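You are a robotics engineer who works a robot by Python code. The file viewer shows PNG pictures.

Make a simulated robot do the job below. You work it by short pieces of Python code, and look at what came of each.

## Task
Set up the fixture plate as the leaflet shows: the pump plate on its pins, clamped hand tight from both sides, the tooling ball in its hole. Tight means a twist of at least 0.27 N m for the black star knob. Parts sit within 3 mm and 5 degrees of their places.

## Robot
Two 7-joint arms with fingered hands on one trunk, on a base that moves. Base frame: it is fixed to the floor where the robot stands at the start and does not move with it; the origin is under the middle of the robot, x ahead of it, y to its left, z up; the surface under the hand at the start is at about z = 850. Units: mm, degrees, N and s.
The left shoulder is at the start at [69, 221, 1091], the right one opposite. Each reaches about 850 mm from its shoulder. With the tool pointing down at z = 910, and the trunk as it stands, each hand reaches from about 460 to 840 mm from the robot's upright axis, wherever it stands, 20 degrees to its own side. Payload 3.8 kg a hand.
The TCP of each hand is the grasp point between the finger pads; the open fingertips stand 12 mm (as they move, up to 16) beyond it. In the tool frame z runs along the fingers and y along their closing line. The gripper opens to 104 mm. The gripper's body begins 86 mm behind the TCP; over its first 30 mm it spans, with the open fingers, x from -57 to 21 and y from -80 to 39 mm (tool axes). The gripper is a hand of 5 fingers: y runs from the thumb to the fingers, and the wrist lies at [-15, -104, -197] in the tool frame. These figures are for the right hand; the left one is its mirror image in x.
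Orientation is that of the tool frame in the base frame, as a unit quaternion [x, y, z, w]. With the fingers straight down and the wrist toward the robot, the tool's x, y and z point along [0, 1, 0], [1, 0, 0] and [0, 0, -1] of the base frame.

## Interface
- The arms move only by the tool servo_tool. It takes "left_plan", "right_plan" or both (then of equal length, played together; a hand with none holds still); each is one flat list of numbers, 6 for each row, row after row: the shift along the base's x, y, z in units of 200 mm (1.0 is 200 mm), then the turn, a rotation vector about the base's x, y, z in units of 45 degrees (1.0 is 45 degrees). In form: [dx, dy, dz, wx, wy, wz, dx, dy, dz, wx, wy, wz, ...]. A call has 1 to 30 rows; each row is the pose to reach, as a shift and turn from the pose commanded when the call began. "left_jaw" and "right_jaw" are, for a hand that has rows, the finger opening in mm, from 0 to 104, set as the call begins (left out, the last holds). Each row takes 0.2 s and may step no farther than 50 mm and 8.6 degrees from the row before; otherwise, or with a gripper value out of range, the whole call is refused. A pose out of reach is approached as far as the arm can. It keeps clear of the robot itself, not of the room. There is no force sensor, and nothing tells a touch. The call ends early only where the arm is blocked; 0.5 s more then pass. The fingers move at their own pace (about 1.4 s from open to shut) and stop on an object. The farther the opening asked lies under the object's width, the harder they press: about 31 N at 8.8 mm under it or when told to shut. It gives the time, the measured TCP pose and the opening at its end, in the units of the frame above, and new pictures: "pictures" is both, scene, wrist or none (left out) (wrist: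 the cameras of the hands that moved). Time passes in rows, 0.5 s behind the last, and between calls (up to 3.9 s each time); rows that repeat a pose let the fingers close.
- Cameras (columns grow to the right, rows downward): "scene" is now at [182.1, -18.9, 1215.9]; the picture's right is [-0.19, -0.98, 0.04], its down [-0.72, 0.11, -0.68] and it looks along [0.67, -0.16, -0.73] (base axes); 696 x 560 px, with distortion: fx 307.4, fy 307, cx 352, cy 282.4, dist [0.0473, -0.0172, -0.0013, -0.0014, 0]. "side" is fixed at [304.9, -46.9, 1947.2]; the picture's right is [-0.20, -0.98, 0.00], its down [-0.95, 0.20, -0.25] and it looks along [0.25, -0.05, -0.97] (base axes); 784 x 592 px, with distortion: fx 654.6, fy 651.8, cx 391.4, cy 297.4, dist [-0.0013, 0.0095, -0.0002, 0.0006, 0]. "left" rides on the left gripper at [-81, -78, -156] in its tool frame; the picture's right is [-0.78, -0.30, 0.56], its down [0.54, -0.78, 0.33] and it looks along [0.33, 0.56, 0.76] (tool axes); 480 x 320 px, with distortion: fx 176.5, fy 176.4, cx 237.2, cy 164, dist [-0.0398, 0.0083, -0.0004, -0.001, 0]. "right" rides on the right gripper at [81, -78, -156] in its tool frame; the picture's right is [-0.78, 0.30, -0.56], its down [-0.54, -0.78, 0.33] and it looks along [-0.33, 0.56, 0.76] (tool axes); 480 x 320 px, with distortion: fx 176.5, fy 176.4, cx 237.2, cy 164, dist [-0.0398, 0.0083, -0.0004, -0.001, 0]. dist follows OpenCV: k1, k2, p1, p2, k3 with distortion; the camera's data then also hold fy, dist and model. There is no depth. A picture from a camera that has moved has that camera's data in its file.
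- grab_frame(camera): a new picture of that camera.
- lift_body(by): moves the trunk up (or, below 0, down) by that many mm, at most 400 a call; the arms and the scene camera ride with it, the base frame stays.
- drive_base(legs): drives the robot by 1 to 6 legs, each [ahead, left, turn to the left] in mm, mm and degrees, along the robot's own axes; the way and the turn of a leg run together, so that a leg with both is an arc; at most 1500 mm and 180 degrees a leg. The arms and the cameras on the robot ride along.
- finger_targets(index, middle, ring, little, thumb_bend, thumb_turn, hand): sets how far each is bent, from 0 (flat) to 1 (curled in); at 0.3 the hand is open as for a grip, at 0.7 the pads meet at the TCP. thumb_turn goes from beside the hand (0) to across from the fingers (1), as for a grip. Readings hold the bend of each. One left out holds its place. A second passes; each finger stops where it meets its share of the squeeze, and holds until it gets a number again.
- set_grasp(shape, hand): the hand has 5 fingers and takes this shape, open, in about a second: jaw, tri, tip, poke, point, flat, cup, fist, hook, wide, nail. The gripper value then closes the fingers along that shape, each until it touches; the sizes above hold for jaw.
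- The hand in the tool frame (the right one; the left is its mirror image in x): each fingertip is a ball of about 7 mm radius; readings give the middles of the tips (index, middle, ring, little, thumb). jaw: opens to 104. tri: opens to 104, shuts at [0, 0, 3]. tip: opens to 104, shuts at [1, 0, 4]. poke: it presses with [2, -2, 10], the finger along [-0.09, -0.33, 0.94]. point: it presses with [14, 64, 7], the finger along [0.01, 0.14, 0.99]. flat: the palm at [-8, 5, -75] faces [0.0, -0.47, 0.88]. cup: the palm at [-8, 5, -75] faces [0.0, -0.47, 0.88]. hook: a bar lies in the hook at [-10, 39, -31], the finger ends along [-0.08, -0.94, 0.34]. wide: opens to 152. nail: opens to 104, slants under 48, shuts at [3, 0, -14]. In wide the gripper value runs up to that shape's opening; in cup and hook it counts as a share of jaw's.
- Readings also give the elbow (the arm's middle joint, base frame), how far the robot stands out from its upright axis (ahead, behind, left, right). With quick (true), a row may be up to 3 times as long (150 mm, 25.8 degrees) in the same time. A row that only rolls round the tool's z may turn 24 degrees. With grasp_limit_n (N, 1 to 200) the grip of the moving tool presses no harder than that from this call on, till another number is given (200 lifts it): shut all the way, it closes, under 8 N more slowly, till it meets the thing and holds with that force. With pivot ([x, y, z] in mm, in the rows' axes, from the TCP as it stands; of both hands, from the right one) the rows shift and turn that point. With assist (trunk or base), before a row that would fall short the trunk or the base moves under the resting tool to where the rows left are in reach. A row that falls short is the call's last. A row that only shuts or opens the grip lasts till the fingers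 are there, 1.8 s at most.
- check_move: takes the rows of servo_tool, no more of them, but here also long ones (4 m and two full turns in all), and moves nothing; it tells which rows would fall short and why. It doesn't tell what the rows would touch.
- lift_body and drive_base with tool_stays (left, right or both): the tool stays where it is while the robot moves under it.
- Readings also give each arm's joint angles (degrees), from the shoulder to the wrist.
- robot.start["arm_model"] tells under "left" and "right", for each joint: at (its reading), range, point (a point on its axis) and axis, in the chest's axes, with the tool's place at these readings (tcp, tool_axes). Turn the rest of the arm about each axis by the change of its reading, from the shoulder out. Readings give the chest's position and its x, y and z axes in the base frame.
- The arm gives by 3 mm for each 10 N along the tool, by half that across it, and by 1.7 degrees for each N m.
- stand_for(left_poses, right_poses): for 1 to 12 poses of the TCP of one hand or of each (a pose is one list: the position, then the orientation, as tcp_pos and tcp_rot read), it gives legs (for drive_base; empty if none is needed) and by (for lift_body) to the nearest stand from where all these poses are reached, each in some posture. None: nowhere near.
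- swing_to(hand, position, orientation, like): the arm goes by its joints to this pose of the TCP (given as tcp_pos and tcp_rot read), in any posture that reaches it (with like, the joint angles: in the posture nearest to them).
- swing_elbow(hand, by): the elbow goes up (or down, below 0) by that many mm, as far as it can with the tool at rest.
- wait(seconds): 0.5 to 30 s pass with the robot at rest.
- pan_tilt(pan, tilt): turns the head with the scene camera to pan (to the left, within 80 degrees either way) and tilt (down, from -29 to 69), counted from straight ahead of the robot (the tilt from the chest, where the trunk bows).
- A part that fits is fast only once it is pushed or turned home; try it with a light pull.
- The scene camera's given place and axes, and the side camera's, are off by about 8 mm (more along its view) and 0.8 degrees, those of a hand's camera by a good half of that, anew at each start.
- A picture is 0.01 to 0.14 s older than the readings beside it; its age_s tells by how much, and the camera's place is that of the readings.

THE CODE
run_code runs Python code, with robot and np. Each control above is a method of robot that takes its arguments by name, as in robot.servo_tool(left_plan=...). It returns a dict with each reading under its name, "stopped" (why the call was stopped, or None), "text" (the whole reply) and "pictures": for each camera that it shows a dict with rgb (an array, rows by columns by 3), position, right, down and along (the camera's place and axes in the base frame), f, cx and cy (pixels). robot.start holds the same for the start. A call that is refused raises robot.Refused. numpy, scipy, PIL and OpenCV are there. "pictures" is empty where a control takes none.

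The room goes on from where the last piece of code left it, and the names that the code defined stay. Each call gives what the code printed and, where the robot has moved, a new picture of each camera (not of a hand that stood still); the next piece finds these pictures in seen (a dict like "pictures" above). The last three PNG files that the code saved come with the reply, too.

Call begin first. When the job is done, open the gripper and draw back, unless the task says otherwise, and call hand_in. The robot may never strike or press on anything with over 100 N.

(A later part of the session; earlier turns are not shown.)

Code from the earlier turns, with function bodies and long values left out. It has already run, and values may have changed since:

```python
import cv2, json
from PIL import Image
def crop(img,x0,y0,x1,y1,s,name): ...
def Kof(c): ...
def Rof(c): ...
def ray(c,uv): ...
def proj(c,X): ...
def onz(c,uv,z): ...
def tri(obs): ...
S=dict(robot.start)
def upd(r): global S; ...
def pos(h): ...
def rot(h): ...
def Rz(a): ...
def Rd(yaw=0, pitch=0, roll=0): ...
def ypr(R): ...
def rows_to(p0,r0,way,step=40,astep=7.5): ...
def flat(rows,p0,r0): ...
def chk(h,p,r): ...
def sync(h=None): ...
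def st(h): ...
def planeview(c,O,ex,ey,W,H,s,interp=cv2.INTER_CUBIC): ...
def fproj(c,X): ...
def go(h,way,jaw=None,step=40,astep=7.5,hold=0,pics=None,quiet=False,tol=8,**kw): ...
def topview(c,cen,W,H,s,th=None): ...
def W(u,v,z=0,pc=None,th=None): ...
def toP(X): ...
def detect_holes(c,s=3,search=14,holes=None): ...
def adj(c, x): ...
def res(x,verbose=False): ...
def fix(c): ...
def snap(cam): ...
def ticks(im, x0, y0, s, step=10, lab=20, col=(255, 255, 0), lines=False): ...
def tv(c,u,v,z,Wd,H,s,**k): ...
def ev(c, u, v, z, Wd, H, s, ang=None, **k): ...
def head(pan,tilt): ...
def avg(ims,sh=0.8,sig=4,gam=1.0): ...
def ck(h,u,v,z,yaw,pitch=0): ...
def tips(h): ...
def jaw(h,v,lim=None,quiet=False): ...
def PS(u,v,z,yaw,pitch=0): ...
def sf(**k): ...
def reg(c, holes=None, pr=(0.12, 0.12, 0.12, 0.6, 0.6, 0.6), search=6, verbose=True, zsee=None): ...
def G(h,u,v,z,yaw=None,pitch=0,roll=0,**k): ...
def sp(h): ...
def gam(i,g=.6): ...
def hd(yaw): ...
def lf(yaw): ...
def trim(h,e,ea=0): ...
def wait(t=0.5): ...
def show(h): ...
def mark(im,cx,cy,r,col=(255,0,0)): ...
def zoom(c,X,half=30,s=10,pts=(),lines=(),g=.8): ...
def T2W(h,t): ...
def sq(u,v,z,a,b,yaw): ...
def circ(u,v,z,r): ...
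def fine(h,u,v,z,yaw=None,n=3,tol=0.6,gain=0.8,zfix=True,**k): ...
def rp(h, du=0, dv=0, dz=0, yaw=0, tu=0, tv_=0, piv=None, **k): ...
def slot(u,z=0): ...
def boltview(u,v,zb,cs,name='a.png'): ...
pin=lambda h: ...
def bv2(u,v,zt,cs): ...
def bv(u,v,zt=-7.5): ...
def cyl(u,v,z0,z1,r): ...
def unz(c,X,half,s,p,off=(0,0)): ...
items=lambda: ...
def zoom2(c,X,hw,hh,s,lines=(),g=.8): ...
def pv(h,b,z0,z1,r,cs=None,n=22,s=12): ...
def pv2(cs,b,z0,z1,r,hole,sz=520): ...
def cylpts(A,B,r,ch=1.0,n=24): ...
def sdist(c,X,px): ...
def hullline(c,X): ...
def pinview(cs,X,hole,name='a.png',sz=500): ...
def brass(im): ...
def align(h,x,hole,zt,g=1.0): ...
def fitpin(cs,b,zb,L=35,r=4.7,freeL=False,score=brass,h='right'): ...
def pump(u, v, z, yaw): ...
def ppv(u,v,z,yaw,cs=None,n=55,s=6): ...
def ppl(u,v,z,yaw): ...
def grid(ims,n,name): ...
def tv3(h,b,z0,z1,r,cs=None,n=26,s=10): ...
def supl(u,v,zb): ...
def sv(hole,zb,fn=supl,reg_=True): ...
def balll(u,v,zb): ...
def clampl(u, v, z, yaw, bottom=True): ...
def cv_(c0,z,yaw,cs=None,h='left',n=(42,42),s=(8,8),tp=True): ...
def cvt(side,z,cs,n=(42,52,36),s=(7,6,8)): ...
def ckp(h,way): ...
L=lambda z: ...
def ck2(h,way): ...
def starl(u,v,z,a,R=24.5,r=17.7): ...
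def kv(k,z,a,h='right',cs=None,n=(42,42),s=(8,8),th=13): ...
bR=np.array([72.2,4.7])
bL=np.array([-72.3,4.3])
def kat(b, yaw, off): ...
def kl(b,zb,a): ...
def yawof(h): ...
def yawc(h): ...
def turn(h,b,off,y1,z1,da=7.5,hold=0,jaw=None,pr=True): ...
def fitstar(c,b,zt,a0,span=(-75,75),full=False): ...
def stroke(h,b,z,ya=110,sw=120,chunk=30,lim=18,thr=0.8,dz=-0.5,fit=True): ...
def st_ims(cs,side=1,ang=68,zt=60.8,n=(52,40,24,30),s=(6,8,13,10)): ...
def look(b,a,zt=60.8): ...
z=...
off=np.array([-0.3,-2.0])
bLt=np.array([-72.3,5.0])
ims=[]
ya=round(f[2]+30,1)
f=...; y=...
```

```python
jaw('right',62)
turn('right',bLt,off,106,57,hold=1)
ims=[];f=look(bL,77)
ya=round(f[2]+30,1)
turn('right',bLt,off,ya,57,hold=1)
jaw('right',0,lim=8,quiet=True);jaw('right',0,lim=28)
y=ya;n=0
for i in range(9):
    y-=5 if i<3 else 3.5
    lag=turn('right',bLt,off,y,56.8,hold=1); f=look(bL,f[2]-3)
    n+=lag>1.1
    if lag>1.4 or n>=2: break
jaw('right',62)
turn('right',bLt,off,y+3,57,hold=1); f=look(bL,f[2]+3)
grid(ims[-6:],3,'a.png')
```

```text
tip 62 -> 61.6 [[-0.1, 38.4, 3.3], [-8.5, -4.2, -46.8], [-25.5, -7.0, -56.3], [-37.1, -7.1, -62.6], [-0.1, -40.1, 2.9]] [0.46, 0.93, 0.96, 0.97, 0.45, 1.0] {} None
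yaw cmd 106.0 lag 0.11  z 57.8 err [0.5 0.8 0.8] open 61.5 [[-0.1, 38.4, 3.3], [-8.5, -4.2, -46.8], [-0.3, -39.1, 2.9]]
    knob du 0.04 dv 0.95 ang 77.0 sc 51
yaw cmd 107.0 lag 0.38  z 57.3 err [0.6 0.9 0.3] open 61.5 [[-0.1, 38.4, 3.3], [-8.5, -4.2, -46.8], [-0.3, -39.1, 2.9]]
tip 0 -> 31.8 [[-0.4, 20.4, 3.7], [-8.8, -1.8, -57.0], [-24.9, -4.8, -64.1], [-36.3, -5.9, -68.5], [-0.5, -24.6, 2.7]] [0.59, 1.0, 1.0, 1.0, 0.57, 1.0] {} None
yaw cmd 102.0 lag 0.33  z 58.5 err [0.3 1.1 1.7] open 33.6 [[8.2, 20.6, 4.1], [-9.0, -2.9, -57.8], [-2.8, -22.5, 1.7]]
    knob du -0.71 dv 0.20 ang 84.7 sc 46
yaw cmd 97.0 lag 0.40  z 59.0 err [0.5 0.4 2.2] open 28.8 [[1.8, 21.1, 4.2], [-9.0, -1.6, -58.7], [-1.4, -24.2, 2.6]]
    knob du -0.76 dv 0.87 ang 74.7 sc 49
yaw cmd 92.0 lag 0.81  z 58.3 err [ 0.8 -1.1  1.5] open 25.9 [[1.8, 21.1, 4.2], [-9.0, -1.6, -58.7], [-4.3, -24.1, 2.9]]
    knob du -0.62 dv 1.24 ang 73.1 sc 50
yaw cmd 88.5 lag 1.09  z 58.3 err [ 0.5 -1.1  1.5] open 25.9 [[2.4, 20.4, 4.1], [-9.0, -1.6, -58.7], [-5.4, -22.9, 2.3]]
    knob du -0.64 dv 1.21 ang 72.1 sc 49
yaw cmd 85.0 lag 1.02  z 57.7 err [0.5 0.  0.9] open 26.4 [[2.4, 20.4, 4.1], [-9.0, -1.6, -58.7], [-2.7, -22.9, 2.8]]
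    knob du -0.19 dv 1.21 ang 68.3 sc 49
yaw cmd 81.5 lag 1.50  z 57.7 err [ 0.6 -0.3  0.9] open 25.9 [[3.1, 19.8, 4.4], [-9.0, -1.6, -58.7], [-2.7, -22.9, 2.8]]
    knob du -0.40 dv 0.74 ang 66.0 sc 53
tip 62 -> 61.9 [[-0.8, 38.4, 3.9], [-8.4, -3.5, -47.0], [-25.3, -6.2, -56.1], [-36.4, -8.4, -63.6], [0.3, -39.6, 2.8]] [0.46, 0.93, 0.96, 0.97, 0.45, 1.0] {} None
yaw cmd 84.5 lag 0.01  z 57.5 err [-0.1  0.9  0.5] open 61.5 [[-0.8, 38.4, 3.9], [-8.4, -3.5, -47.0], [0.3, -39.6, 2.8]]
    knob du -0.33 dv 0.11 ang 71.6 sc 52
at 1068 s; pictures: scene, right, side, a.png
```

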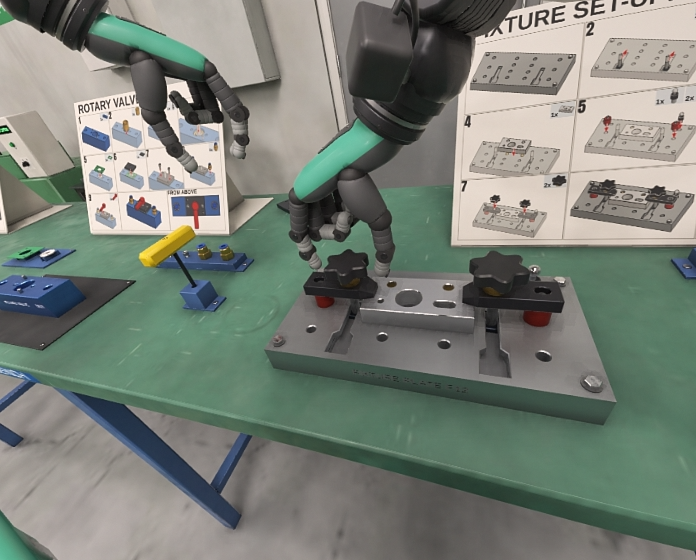

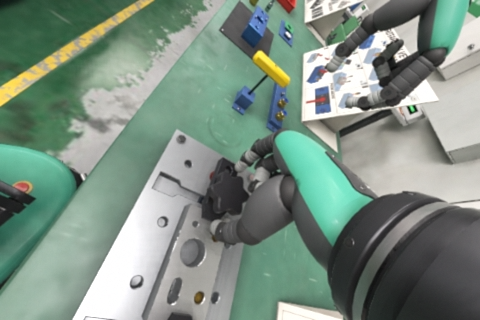

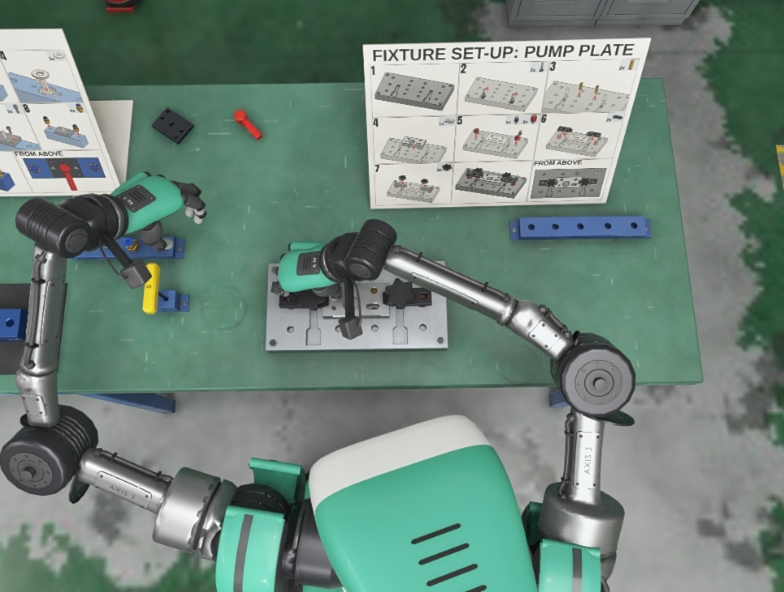

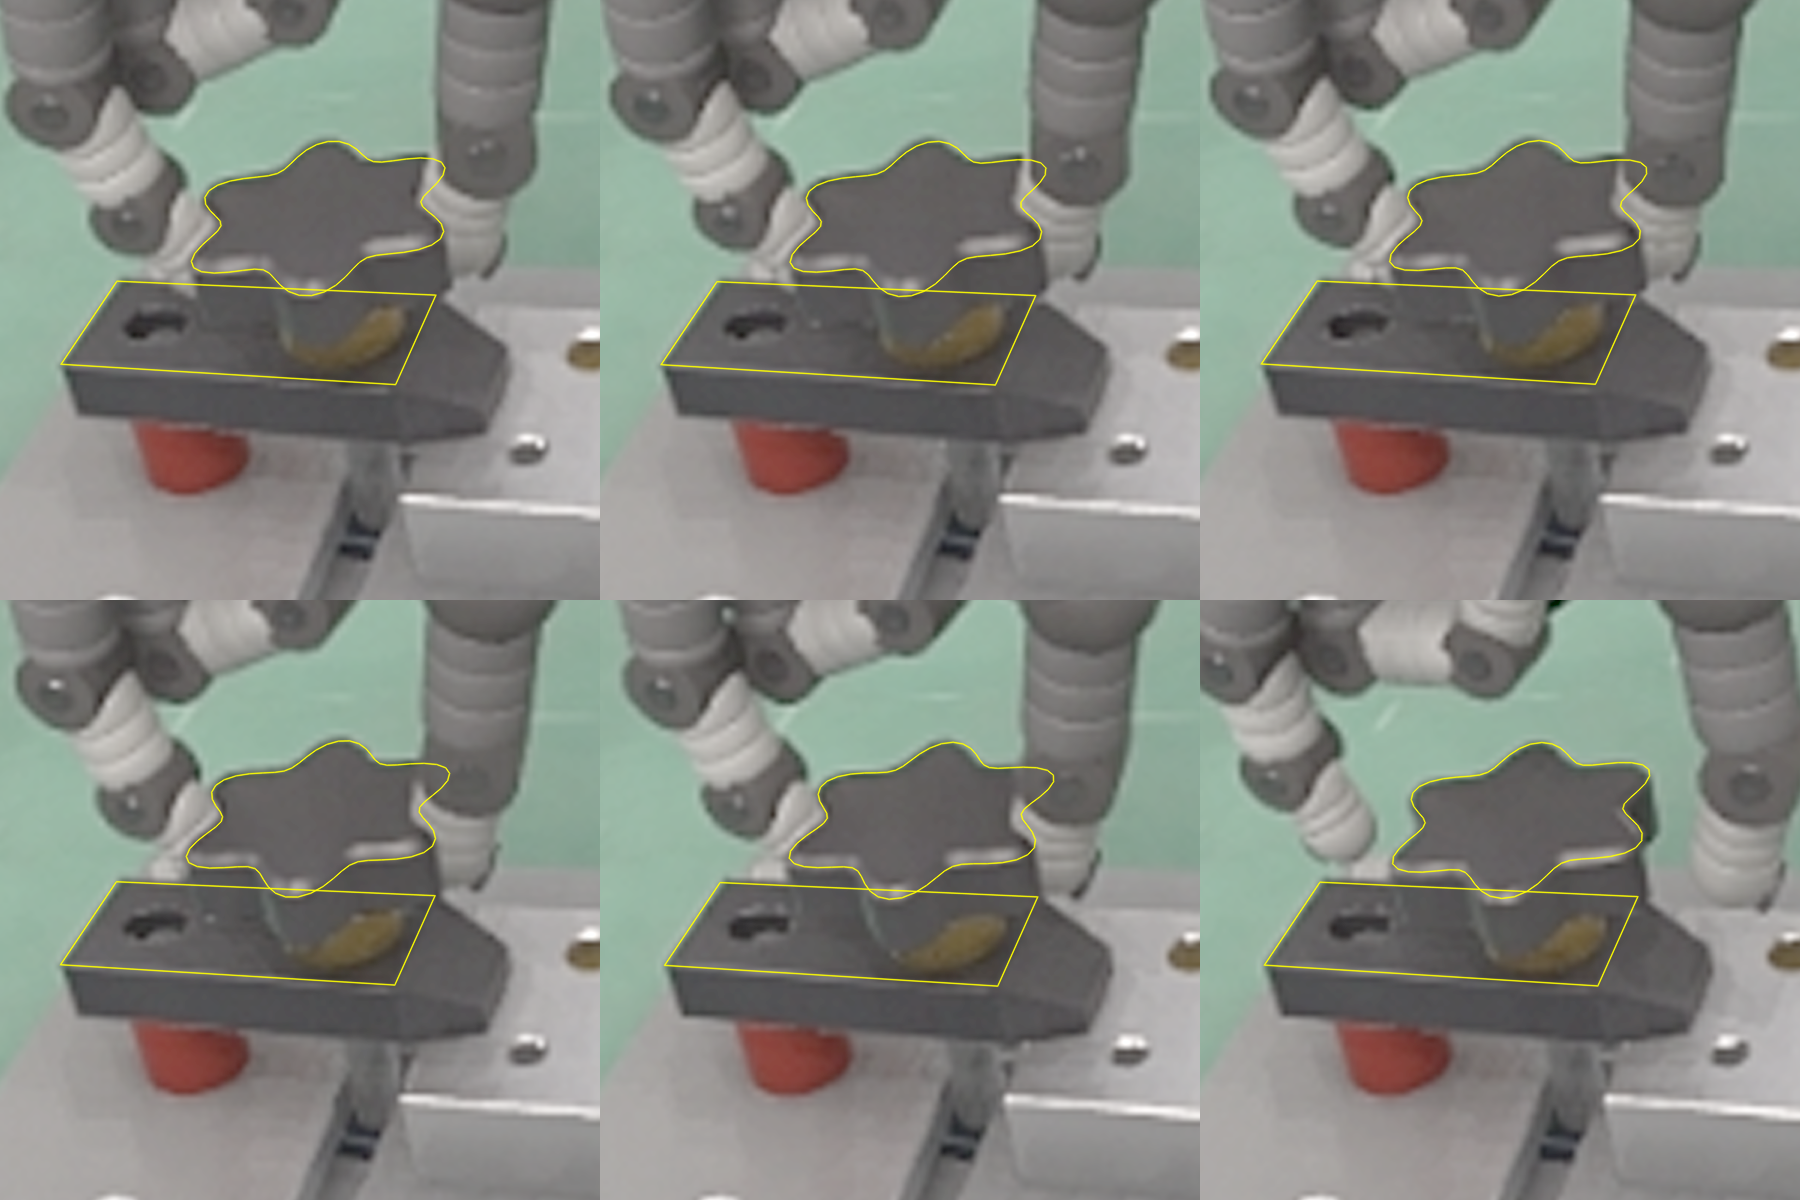

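```python
G('right',*kat(bLt,84.5,off),115,step=10)
G('right',90,20,135,yaw=60,step=25)
G('right',250,40,130,yaw=45,step=25)
head(15,14)
cS=snap('scene');cO=snap('side');cR=snap('right');cL=snap('left')
fR=fitstar(cS,bR,60.8,71,span=(-55,55));fL=fitstar(cS,bL,60.8,71,span=(-55,55));print(fR,fL)
Ls=[starl(72,5,60.8,fR[2]),starl(-72,5,60.8,fL[2])]+clampl(72,5,34,90)[:3:2]+clampl(-72,5,34,-90)[:3:2]+[circ(s*30,20,22,4) for s in(1,-1)]+[circ(s*110,5,0,11) for s in(1,-1)]+[circ(110,50,0,8)]
def crop(c,X,hw,hh,s,lines=(),g=.7):
    im=zoom(c,X,hw,s,[],lines,g=g);return im[(hw-hh)*s:(hw+hh)*s]
grid([crop(cO,W(0,5,20),100,52,8,Ls),crop(cS,W(0,0,10),200,90,4,Ls)],1,'a.png')
# leaflet, last two panels
im=cS['rgb'];Image.fromarray(cv2.resize(im[160:270,360:690],None,fx=5,fy=5,interpolation=cv2.INTER_CUBIC)).save('b.png')
```

```text
right uvz [-73.12   4.5  116.18] ypr [84.4  -0.03  0.23] err [ 1.2  -0.4   1.18] [-0.1  -0.03  0.23] open 61.5 elbow [ 302. -156.  231.] q [137   0 -86  69 128 -68 -22]
right uvz [ 90.85  20.97 136.08] ypr [60.37  0.01 -0.36] err [0.85 0.97 1.08] [ 0.37  0.01 -0.36] open 61.5 elbow [ 438. -216.  250.] q [146  28 -93  92 124 -65  -4]
right uvz [250.49  41.01 129.48] ypr [45.43  0.05  0.15] err [ 0.49  1.01 -0.52] [0.43 0.05 0.15] open 61.5 elbow [ 517. -280.  221.] q [147  48 -98  96 120 -70  -5]
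[ 0.15 60.86 70.81 38.47] [-0.43 60.73 70.72 46.75]
at 1075 s; pictures: scene, right, side, a.png, b.png
```

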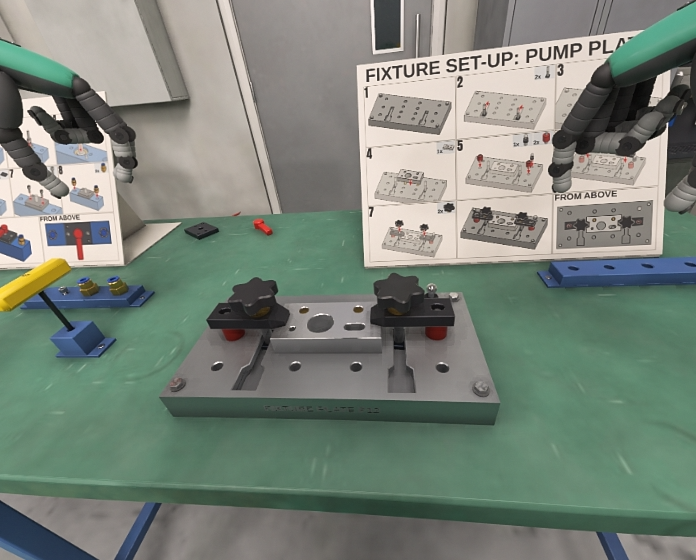

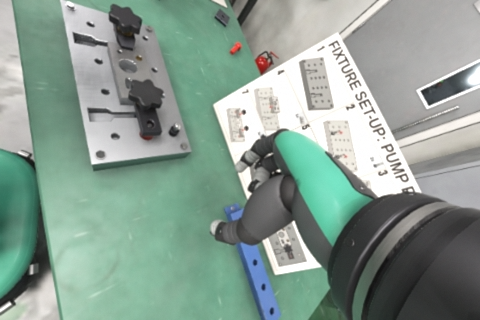

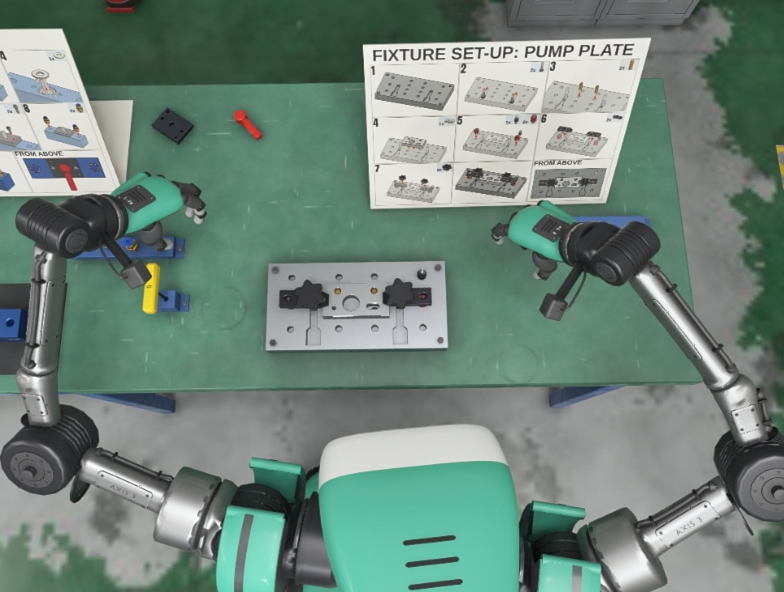

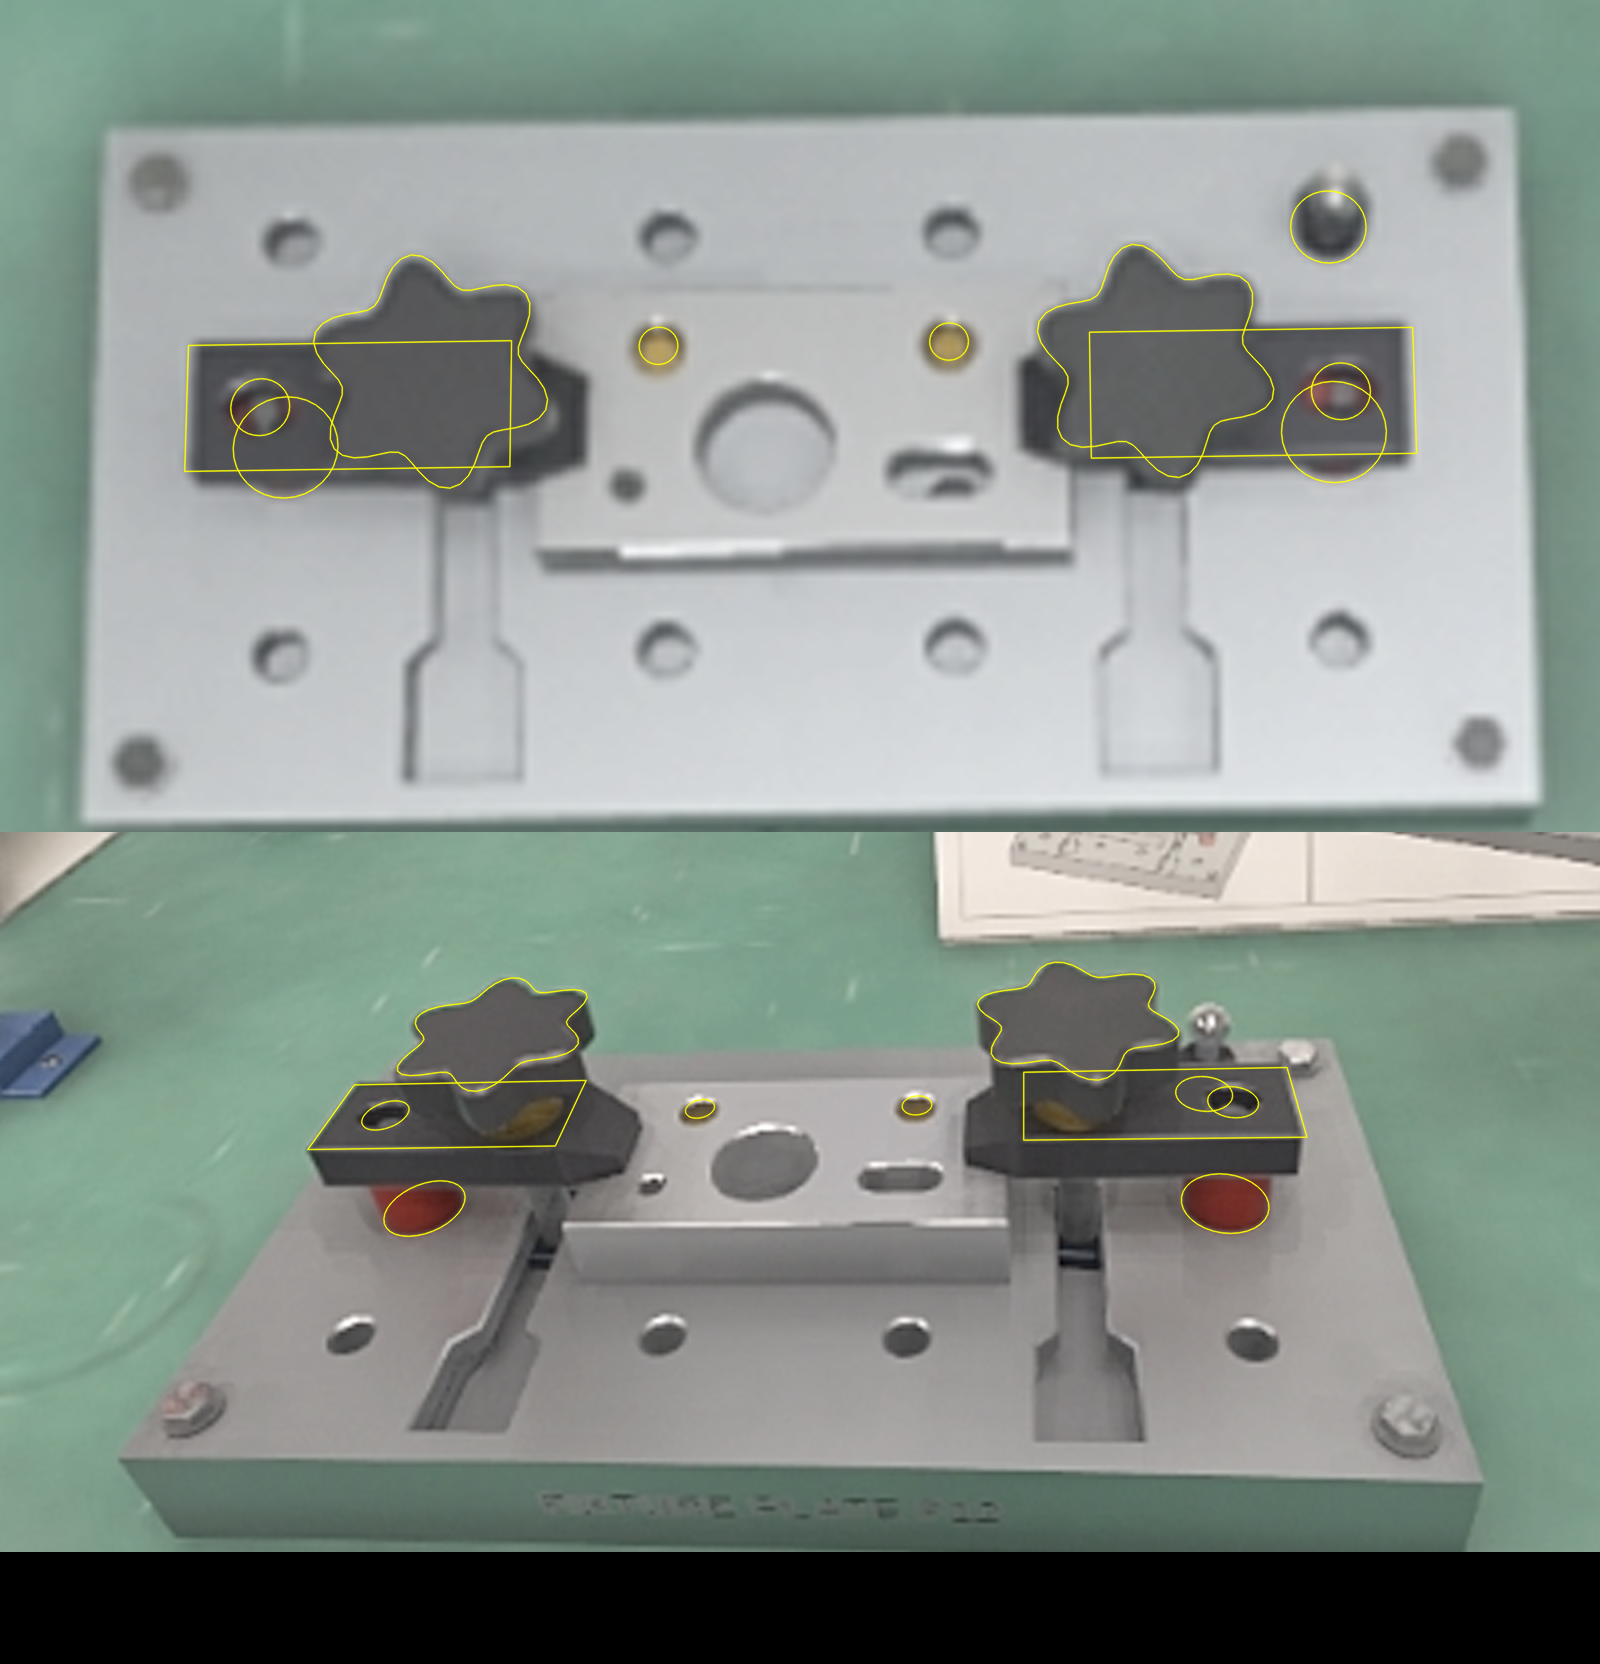

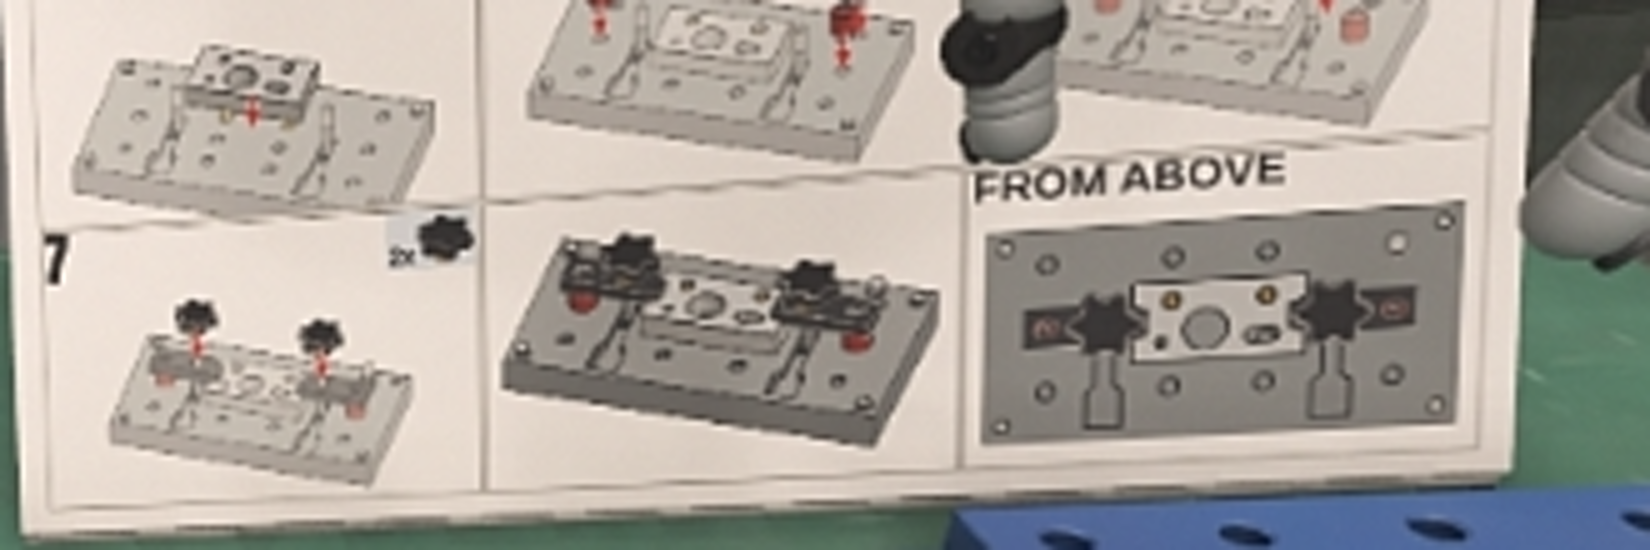

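```python
if ckp('right',[(270,0,160,40)]): G('right',270,0,160,yaw=40,step=20)
if ckp('left',[(-250,40,180,-35)]): G('left',-250,40,180,yaw=-35,step=20)
jaw('right',90,quiet=True);jaw('left',90,quiet=True)
wait(3)
cS=snap('scene');cO=snap('side')
print(fitstar(cS,bR,60.8,71,span=(-55,55)),fitstar(cS,bL,60.8,71,span=(-55,55)),S['left_opening'],S['right_opening'])
s0=robot.start['pictures']['side']['rgb']
grid([s0,cO['rgb']],2,'a.png')
```

```text
every row is in reach
right uvz [270.52  -0.21 160.68] ypr [40.1   0.21 -0.14] err [ 0.52 -0.21  0.68] [ 0.1   0.21 -0.14] open 61.5 elbow [ 535. -305.  220.] q [151  54 -94 102 118 -75   3]
every row is in reach
left uvz [-250.39   41.08  179.48] ypr [-35.08   0.3    0.13] err [-0.39  1.08 -0.52] [-0.08  0.3   0.13] open 41.6 elbow [-418. -248.  143.] q [151  82 -83  98 107 -97  -3]
[ 0.03 60.81 70.61 38.79] [-0.26 60.67 70.9  46.68] 92.4 87.8
at 1082 s; pictures: scene, right, left, side, a.png
```

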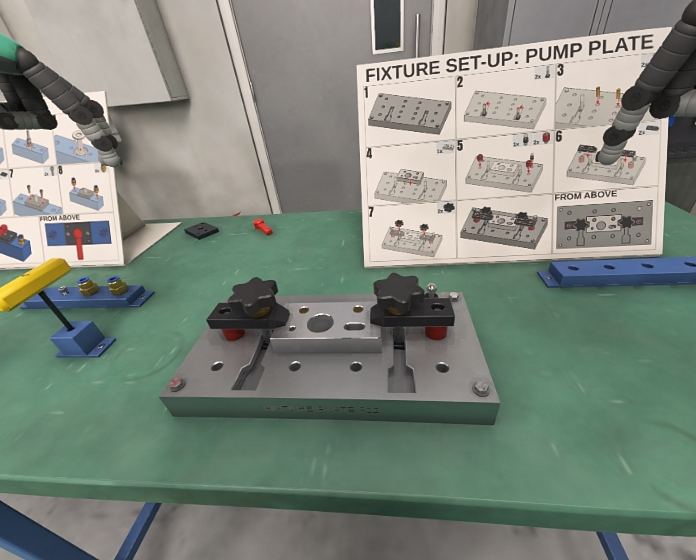

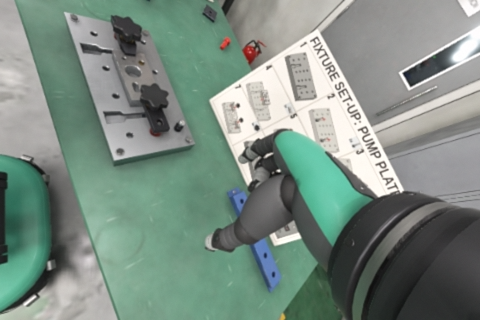

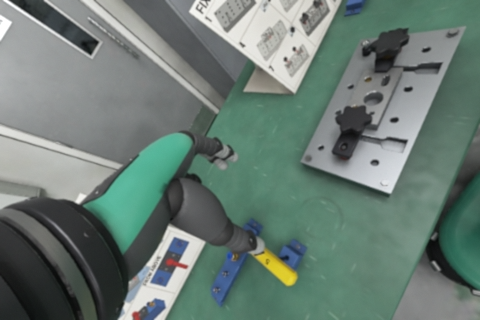

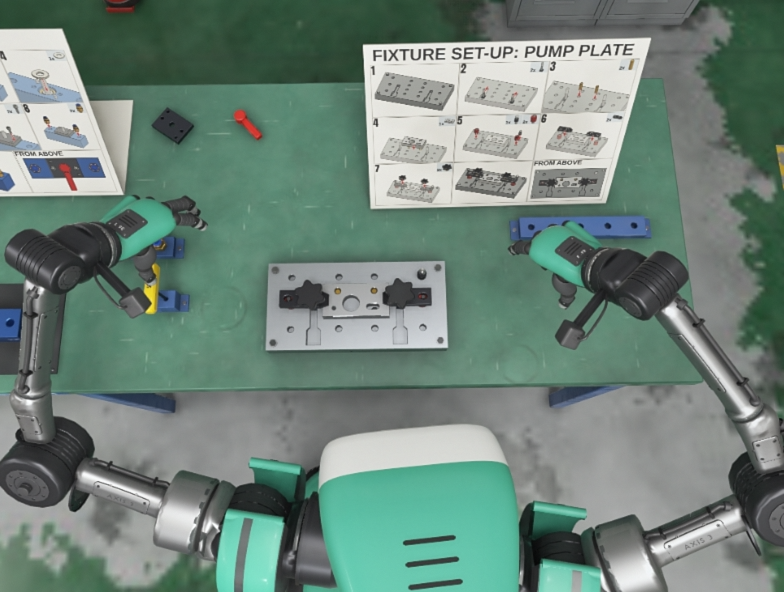

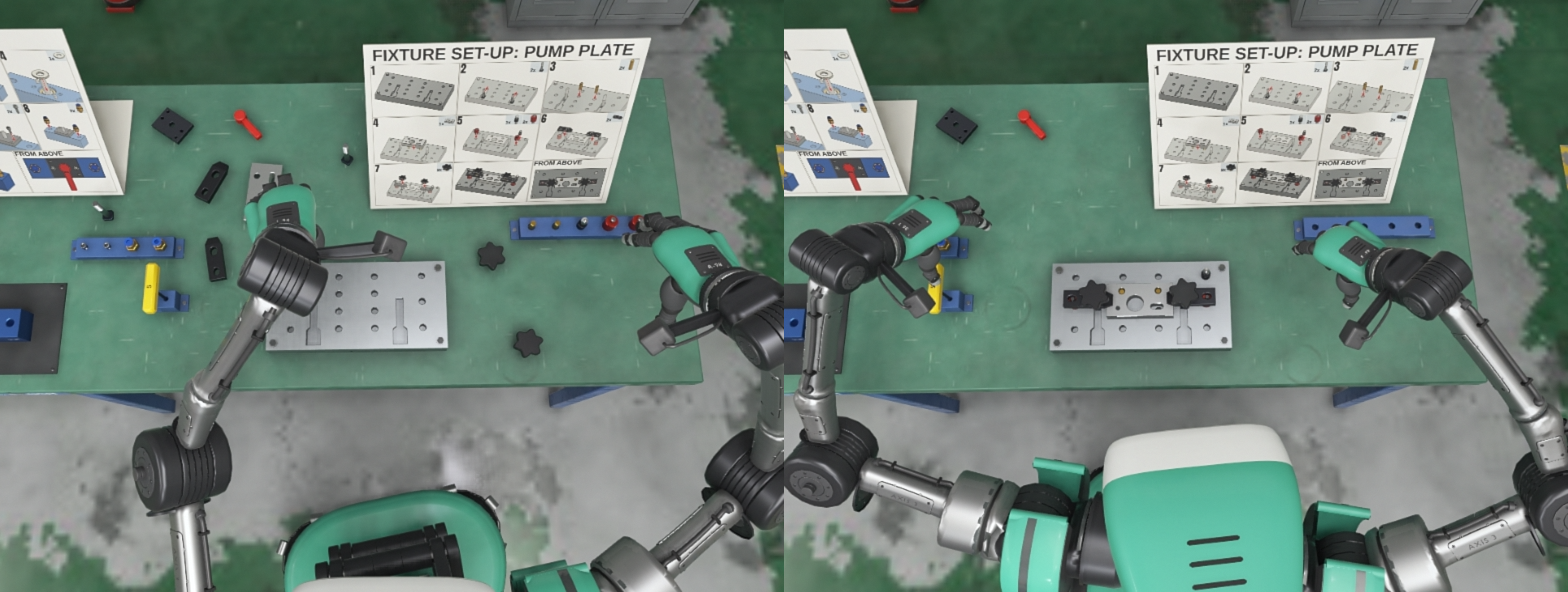

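Request:
hand_in()

```text
Handed in.
```

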